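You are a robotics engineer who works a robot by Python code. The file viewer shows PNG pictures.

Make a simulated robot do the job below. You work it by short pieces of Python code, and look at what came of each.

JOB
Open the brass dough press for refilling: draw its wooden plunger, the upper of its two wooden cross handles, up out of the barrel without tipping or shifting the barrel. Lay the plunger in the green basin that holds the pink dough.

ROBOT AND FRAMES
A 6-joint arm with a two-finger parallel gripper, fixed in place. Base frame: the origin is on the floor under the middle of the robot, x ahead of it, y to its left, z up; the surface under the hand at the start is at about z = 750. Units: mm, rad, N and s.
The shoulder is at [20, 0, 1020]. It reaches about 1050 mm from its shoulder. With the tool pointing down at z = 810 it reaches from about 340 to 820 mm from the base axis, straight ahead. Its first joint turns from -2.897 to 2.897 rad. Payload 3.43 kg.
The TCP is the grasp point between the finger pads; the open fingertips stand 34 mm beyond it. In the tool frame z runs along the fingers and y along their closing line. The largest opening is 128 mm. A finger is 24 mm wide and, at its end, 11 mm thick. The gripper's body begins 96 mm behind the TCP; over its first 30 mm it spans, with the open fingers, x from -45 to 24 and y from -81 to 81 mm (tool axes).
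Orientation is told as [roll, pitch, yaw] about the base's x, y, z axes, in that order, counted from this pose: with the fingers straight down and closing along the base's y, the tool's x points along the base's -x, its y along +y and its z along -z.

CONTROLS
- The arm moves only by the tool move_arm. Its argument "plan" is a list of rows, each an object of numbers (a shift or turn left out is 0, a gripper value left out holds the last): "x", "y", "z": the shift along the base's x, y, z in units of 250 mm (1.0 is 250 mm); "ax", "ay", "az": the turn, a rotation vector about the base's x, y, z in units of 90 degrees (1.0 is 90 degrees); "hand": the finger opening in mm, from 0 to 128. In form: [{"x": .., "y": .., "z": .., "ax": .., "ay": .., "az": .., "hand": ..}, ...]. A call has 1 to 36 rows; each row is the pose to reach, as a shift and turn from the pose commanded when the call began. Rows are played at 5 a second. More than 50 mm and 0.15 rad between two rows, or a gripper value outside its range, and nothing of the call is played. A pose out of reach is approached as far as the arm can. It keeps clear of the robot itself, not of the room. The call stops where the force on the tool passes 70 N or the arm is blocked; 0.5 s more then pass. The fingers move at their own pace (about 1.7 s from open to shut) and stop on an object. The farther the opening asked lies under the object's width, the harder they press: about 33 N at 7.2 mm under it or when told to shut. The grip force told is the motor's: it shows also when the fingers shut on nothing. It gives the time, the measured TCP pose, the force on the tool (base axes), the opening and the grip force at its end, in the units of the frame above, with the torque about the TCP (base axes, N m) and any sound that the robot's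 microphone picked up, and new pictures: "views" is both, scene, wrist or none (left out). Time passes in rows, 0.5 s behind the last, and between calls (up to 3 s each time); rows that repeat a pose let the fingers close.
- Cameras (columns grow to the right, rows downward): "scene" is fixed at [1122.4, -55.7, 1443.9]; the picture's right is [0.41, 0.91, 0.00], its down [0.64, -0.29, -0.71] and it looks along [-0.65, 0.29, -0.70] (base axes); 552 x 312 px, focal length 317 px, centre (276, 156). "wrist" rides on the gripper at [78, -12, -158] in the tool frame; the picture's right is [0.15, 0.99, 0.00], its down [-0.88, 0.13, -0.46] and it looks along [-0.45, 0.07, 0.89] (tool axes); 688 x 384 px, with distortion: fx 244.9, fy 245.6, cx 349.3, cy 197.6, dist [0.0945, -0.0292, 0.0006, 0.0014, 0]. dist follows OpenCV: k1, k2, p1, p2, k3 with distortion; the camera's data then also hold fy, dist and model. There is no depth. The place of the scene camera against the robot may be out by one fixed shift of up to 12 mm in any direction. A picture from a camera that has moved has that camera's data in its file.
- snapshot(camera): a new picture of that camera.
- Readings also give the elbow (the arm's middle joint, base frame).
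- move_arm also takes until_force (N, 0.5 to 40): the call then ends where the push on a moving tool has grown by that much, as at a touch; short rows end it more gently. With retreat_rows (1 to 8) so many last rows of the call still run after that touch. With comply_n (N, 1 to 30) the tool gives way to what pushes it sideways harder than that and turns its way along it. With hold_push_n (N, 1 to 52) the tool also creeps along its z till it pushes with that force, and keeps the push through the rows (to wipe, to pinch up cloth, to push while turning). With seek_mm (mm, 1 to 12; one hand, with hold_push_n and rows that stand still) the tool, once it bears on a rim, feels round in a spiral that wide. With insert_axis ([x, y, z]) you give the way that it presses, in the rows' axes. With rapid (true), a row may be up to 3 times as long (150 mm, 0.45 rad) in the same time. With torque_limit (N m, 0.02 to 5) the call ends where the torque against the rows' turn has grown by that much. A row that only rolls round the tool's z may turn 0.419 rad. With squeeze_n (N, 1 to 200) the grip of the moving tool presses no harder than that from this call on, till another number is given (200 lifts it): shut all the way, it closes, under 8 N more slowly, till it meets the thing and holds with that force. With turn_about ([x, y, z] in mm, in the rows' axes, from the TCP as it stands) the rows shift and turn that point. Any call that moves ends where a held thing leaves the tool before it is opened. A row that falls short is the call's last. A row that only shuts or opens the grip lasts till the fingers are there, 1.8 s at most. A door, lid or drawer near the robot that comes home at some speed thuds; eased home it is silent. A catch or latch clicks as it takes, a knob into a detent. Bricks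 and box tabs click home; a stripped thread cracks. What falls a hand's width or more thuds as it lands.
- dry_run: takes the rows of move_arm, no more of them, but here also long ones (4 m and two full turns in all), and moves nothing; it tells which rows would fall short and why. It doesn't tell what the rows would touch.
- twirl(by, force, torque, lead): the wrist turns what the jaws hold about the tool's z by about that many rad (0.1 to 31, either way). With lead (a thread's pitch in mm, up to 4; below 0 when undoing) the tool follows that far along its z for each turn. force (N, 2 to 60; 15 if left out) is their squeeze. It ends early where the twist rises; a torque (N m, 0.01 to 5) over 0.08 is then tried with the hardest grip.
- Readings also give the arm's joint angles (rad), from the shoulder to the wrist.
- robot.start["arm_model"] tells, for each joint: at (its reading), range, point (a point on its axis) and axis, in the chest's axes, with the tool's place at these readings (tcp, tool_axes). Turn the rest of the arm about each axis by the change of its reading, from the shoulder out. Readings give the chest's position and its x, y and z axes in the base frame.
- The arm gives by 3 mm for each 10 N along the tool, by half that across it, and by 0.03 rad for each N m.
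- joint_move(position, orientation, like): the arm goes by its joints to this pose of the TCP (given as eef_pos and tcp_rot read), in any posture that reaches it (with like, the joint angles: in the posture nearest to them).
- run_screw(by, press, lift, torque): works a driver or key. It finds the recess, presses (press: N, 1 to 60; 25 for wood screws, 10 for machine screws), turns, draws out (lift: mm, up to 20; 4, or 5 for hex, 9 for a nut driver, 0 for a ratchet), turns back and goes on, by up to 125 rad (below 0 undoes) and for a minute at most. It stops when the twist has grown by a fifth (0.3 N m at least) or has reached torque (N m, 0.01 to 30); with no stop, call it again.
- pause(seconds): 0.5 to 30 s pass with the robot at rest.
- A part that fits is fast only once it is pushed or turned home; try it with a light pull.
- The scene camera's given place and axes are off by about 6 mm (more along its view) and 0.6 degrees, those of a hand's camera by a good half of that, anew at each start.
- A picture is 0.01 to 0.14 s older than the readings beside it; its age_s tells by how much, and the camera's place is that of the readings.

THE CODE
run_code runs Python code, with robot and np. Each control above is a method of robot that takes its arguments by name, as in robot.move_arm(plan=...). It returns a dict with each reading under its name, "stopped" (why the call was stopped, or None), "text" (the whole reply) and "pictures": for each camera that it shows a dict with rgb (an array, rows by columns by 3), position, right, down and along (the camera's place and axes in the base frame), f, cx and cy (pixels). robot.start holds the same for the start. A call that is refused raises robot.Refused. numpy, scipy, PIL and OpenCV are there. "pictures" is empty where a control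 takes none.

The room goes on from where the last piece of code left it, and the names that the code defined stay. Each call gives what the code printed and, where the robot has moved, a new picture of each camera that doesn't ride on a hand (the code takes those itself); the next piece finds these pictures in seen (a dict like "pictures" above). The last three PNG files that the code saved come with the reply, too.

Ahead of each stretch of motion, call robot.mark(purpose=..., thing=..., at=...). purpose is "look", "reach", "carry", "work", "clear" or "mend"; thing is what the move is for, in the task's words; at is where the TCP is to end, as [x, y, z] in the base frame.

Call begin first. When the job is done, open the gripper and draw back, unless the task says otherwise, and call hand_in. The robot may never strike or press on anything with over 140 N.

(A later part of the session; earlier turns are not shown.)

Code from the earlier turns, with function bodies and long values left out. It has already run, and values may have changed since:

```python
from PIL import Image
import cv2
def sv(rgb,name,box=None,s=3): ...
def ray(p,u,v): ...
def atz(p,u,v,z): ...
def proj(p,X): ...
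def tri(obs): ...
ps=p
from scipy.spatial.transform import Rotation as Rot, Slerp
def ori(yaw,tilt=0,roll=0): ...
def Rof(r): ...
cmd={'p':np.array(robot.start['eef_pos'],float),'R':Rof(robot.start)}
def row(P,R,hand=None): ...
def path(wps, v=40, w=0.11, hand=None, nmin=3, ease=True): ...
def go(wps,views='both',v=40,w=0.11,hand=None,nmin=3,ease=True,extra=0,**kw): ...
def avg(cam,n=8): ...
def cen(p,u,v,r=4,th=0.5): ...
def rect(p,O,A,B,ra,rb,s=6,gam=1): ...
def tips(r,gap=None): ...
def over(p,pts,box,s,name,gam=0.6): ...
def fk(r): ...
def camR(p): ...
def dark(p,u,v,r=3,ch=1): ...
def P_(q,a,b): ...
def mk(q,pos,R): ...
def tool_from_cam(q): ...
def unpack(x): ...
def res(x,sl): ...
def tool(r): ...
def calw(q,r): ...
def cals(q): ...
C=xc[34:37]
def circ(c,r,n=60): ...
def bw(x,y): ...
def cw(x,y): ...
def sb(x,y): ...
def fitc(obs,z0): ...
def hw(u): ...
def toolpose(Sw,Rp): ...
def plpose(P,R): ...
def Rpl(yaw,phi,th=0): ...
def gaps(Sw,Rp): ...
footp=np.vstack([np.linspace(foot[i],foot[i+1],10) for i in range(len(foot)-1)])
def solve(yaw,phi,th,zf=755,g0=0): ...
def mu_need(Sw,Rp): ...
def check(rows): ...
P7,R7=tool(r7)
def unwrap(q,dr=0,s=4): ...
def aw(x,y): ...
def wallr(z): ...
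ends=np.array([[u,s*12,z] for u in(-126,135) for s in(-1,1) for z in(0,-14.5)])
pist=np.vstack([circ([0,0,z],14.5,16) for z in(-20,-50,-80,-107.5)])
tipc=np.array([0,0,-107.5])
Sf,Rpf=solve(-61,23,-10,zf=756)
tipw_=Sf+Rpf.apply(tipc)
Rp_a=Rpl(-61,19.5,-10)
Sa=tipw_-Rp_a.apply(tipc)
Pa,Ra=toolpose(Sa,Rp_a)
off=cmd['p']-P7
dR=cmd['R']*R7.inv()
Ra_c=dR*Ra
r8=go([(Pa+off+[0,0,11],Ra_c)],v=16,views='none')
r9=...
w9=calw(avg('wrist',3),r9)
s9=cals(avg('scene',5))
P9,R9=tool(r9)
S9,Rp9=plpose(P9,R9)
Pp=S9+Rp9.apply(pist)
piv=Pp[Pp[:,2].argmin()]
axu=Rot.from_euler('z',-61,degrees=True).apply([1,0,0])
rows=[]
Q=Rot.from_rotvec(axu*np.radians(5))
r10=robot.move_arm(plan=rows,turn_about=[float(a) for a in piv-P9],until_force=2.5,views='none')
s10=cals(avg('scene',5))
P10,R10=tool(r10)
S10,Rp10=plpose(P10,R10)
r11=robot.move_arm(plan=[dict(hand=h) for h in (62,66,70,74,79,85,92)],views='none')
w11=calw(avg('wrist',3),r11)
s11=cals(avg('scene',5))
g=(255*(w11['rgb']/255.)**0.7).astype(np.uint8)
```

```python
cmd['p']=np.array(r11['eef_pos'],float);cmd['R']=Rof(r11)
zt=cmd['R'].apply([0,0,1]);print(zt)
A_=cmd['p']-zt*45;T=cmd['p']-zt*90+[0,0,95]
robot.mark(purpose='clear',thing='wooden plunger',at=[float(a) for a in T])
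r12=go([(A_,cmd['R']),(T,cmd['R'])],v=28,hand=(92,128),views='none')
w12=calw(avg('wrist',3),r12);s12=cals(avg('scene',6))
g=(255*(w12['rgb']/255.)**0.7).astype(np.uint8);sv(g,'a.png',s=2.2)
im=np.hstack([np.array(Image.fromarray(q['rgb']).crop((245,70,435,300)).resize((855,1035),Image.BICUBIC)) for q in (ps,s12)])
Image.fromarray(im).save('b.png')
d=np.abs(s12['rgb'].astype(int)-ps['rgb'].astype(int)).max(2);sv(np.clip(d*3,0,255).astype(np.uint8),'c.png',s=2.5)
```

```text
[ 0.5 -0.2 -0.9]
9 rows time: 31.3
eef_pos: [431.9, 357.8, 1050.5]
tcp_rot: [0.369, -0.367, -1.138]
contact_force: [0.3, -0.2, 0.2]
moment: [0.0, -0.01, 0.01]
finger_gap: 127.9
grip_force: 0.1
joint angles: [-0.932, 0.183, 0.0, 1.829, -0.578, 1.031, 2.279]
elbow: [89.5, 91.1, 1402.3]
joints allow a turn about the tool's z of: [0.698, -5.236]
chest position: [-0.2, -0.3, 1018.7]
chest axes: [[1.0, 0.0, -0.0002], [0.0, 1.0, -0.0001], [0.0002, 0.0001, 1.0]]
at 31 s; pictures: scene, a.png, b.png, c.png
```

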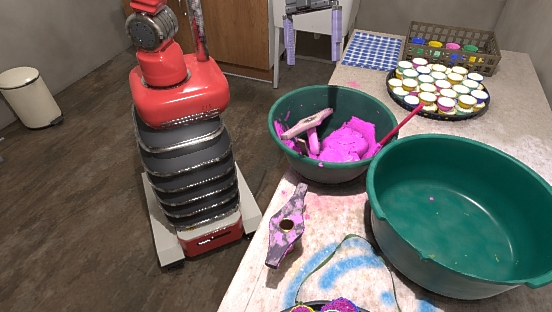

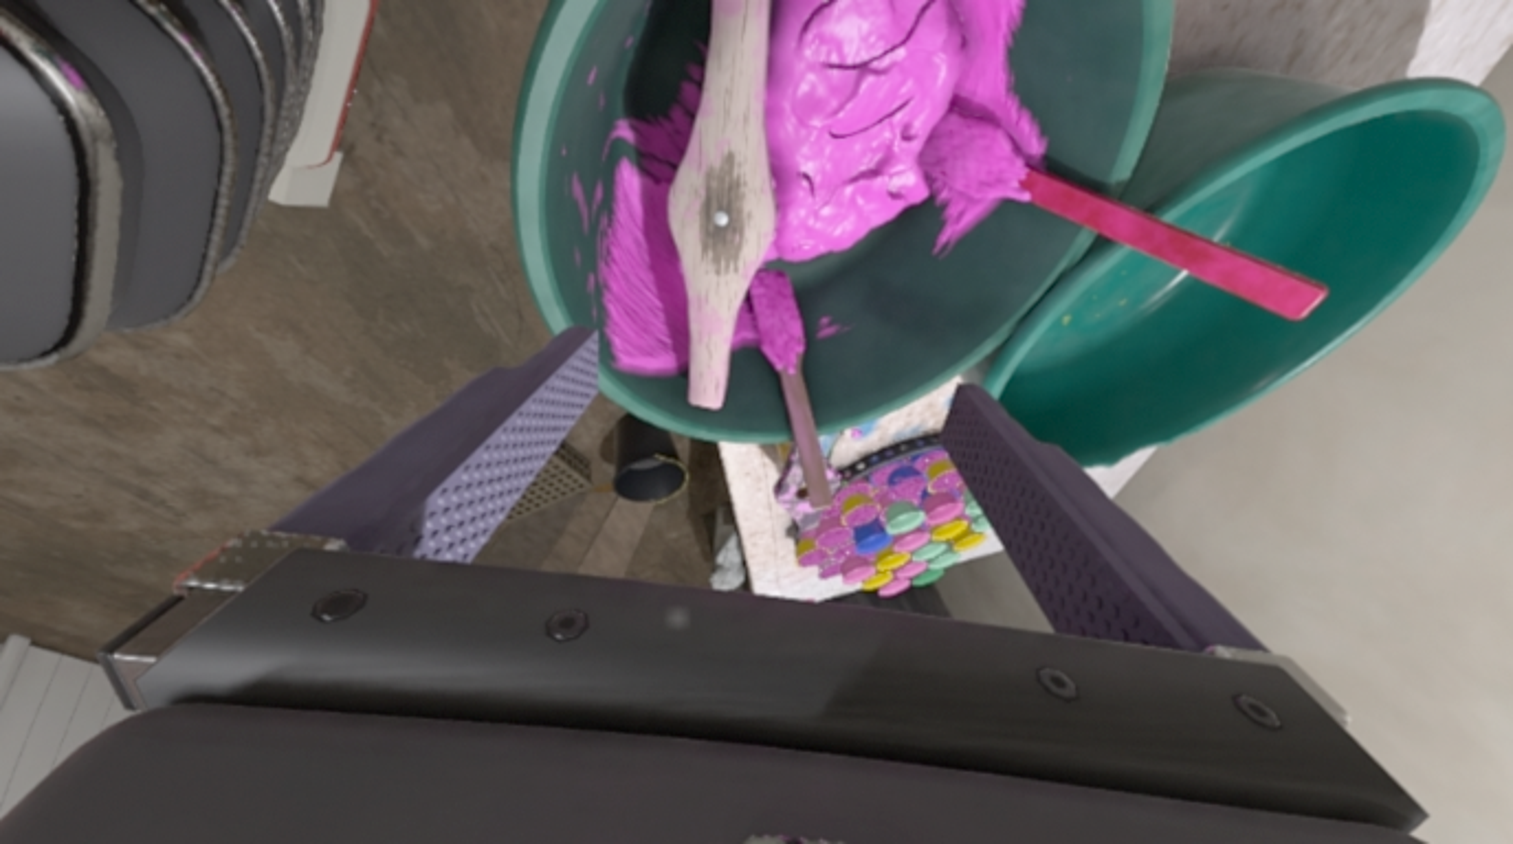

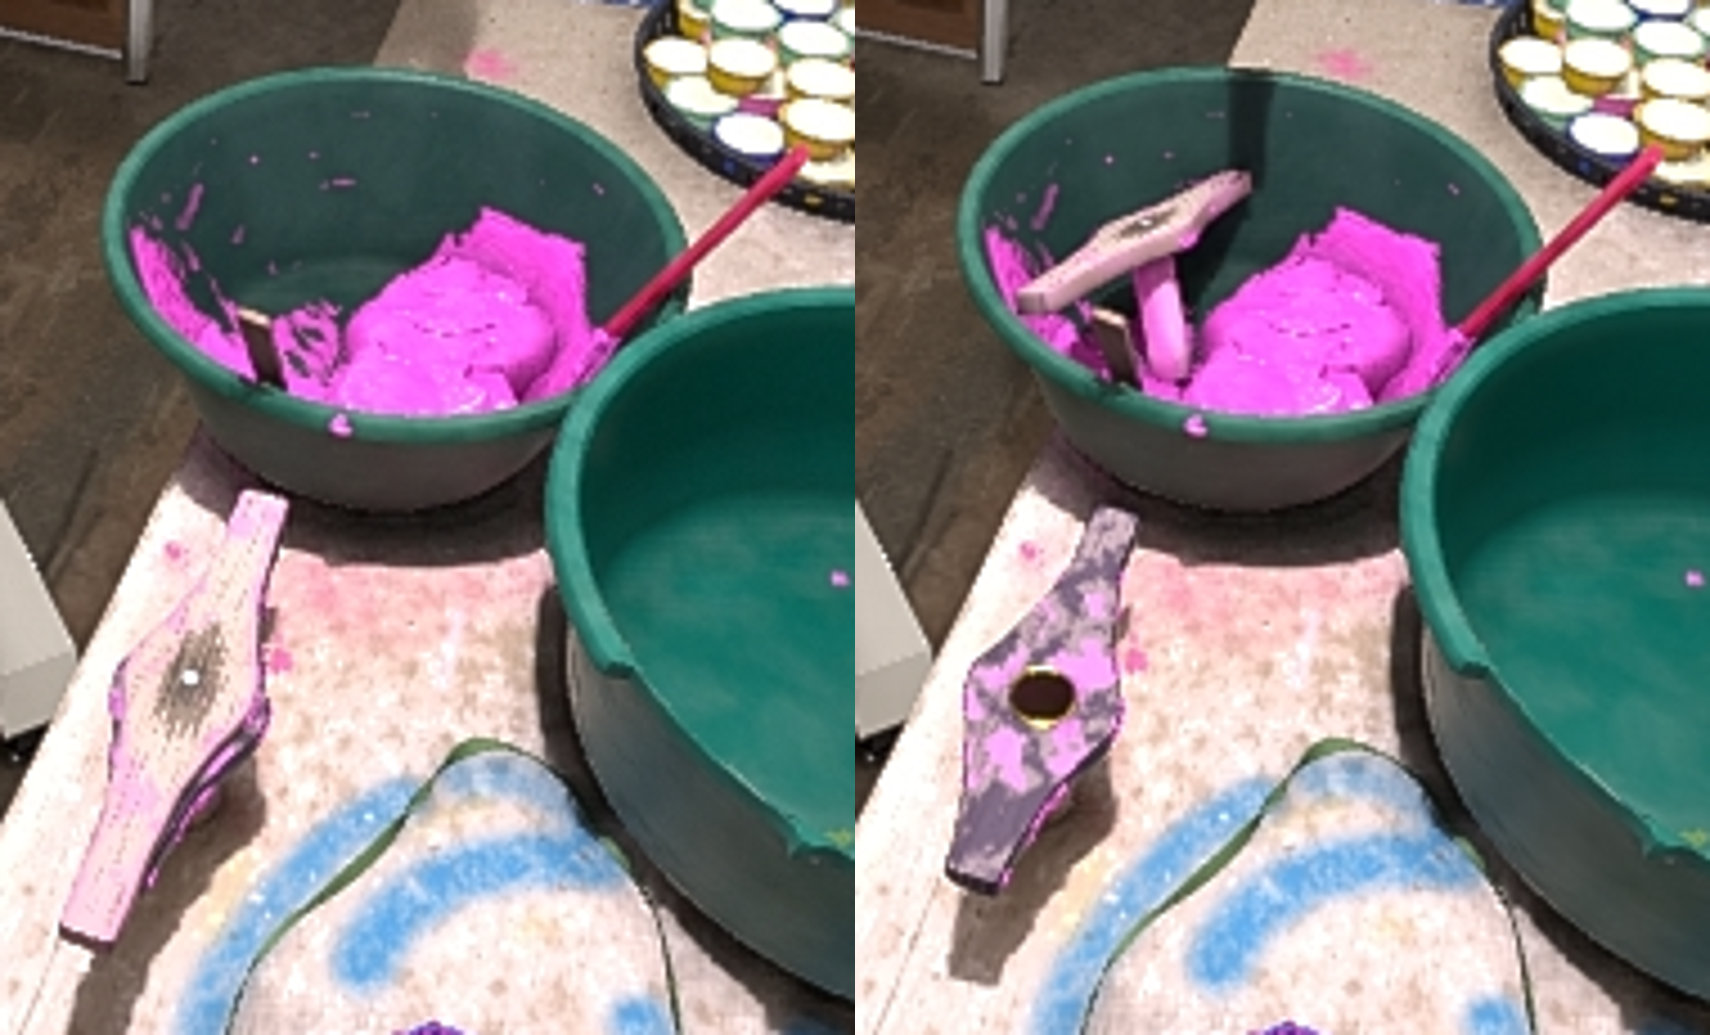

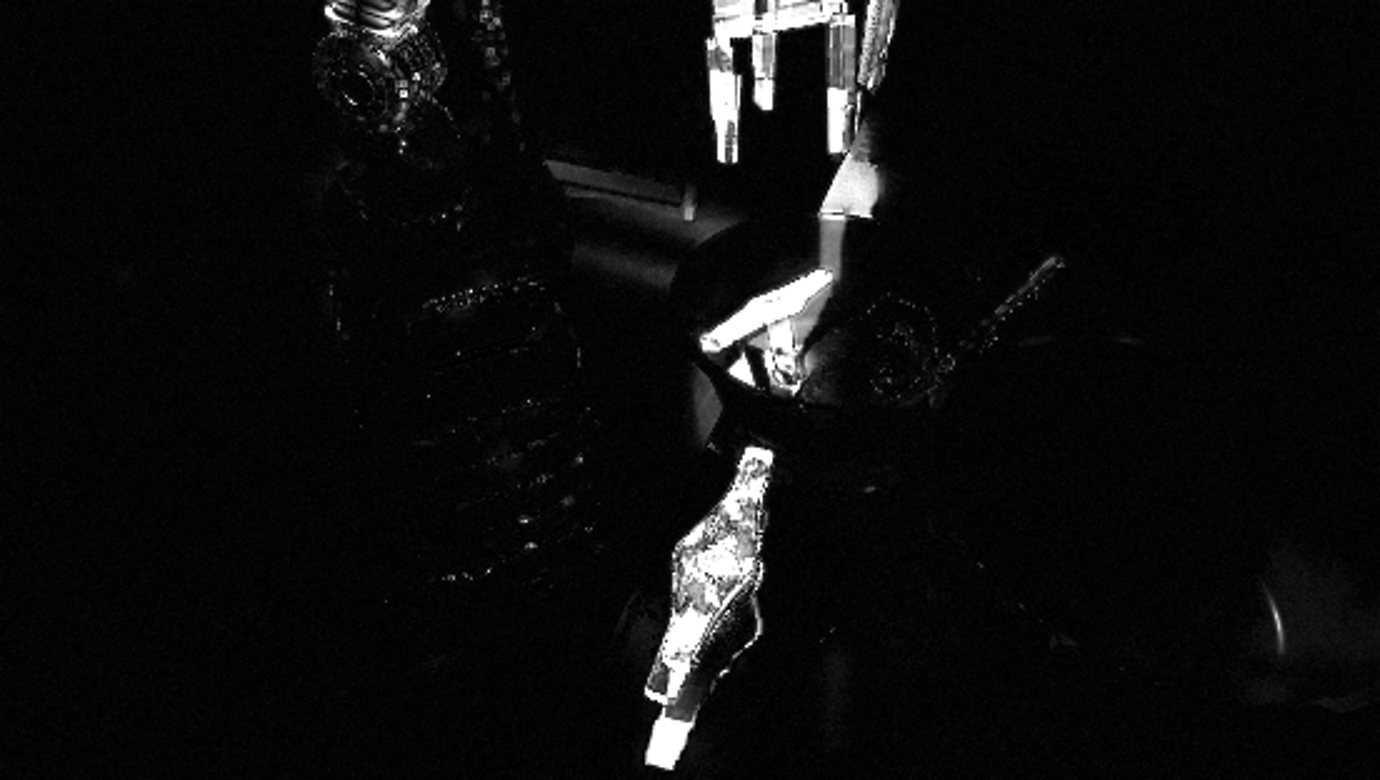

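```python
s13=cals(avg('scene',6))
def shift(a,b,box):
    x0,y0,x1,y1=box;A=cv2.resize(a['rgb'][y0:y1,x0:x1],None,fx=8,fy=8,interpolation=cv2.INTER_CUBIC)
    Bq=cv2.resize(b['rgb'][y0-4:y1+4,x0-4:x1+4],None,fx=8,fy=8,interpolation=cv2.INTER_CUBIC)
    m=cv2.matchTemplate(Bq,A,cv2.TM_CCOEFF_NORMED);i=np.unravel_index(m.argmax(),m.shape);return (i[1]-32)/8,(i[0]-32)/8,round(float(m.max()),2)
print('lower handle edge px',shift(ps,s13,(287,243,297,256)),shift(ps,s13,(278,258,286,269)))
print('plunger px since release',shift(s11,s13,(283,130,318,142)))
print('mouth',atz(s13,245+(1042-855)/4.5-.5,70+697/4.5-.5,841),'axis at start',C)
print('spoon px',shift(ps,s13,(405,102,426,122)),'spatula px',shift(ps,s13,(297,138,307,152)))
```

```text
lower handle edge px (np.float64(-0.125), np.float64(-0.25), 0.89) (np.float64(0.25), np.float64(-0.125), 0.75)
plunger px since release (np.float64(0.0), np.float64(0.0), 1.0)
mouth [770.  123.4 841. ] axis at start [773.4 123.3 862.3]
spoon px (np.float64(-0.125), np.float64(0.0), 0.99) spatula px (np.float64(-0.25), np.float64(0.0), 0.65)
at 31 s; pictures: none, as the robot has not moved
```

Request:
hand_in()

```text
Handed in.
```

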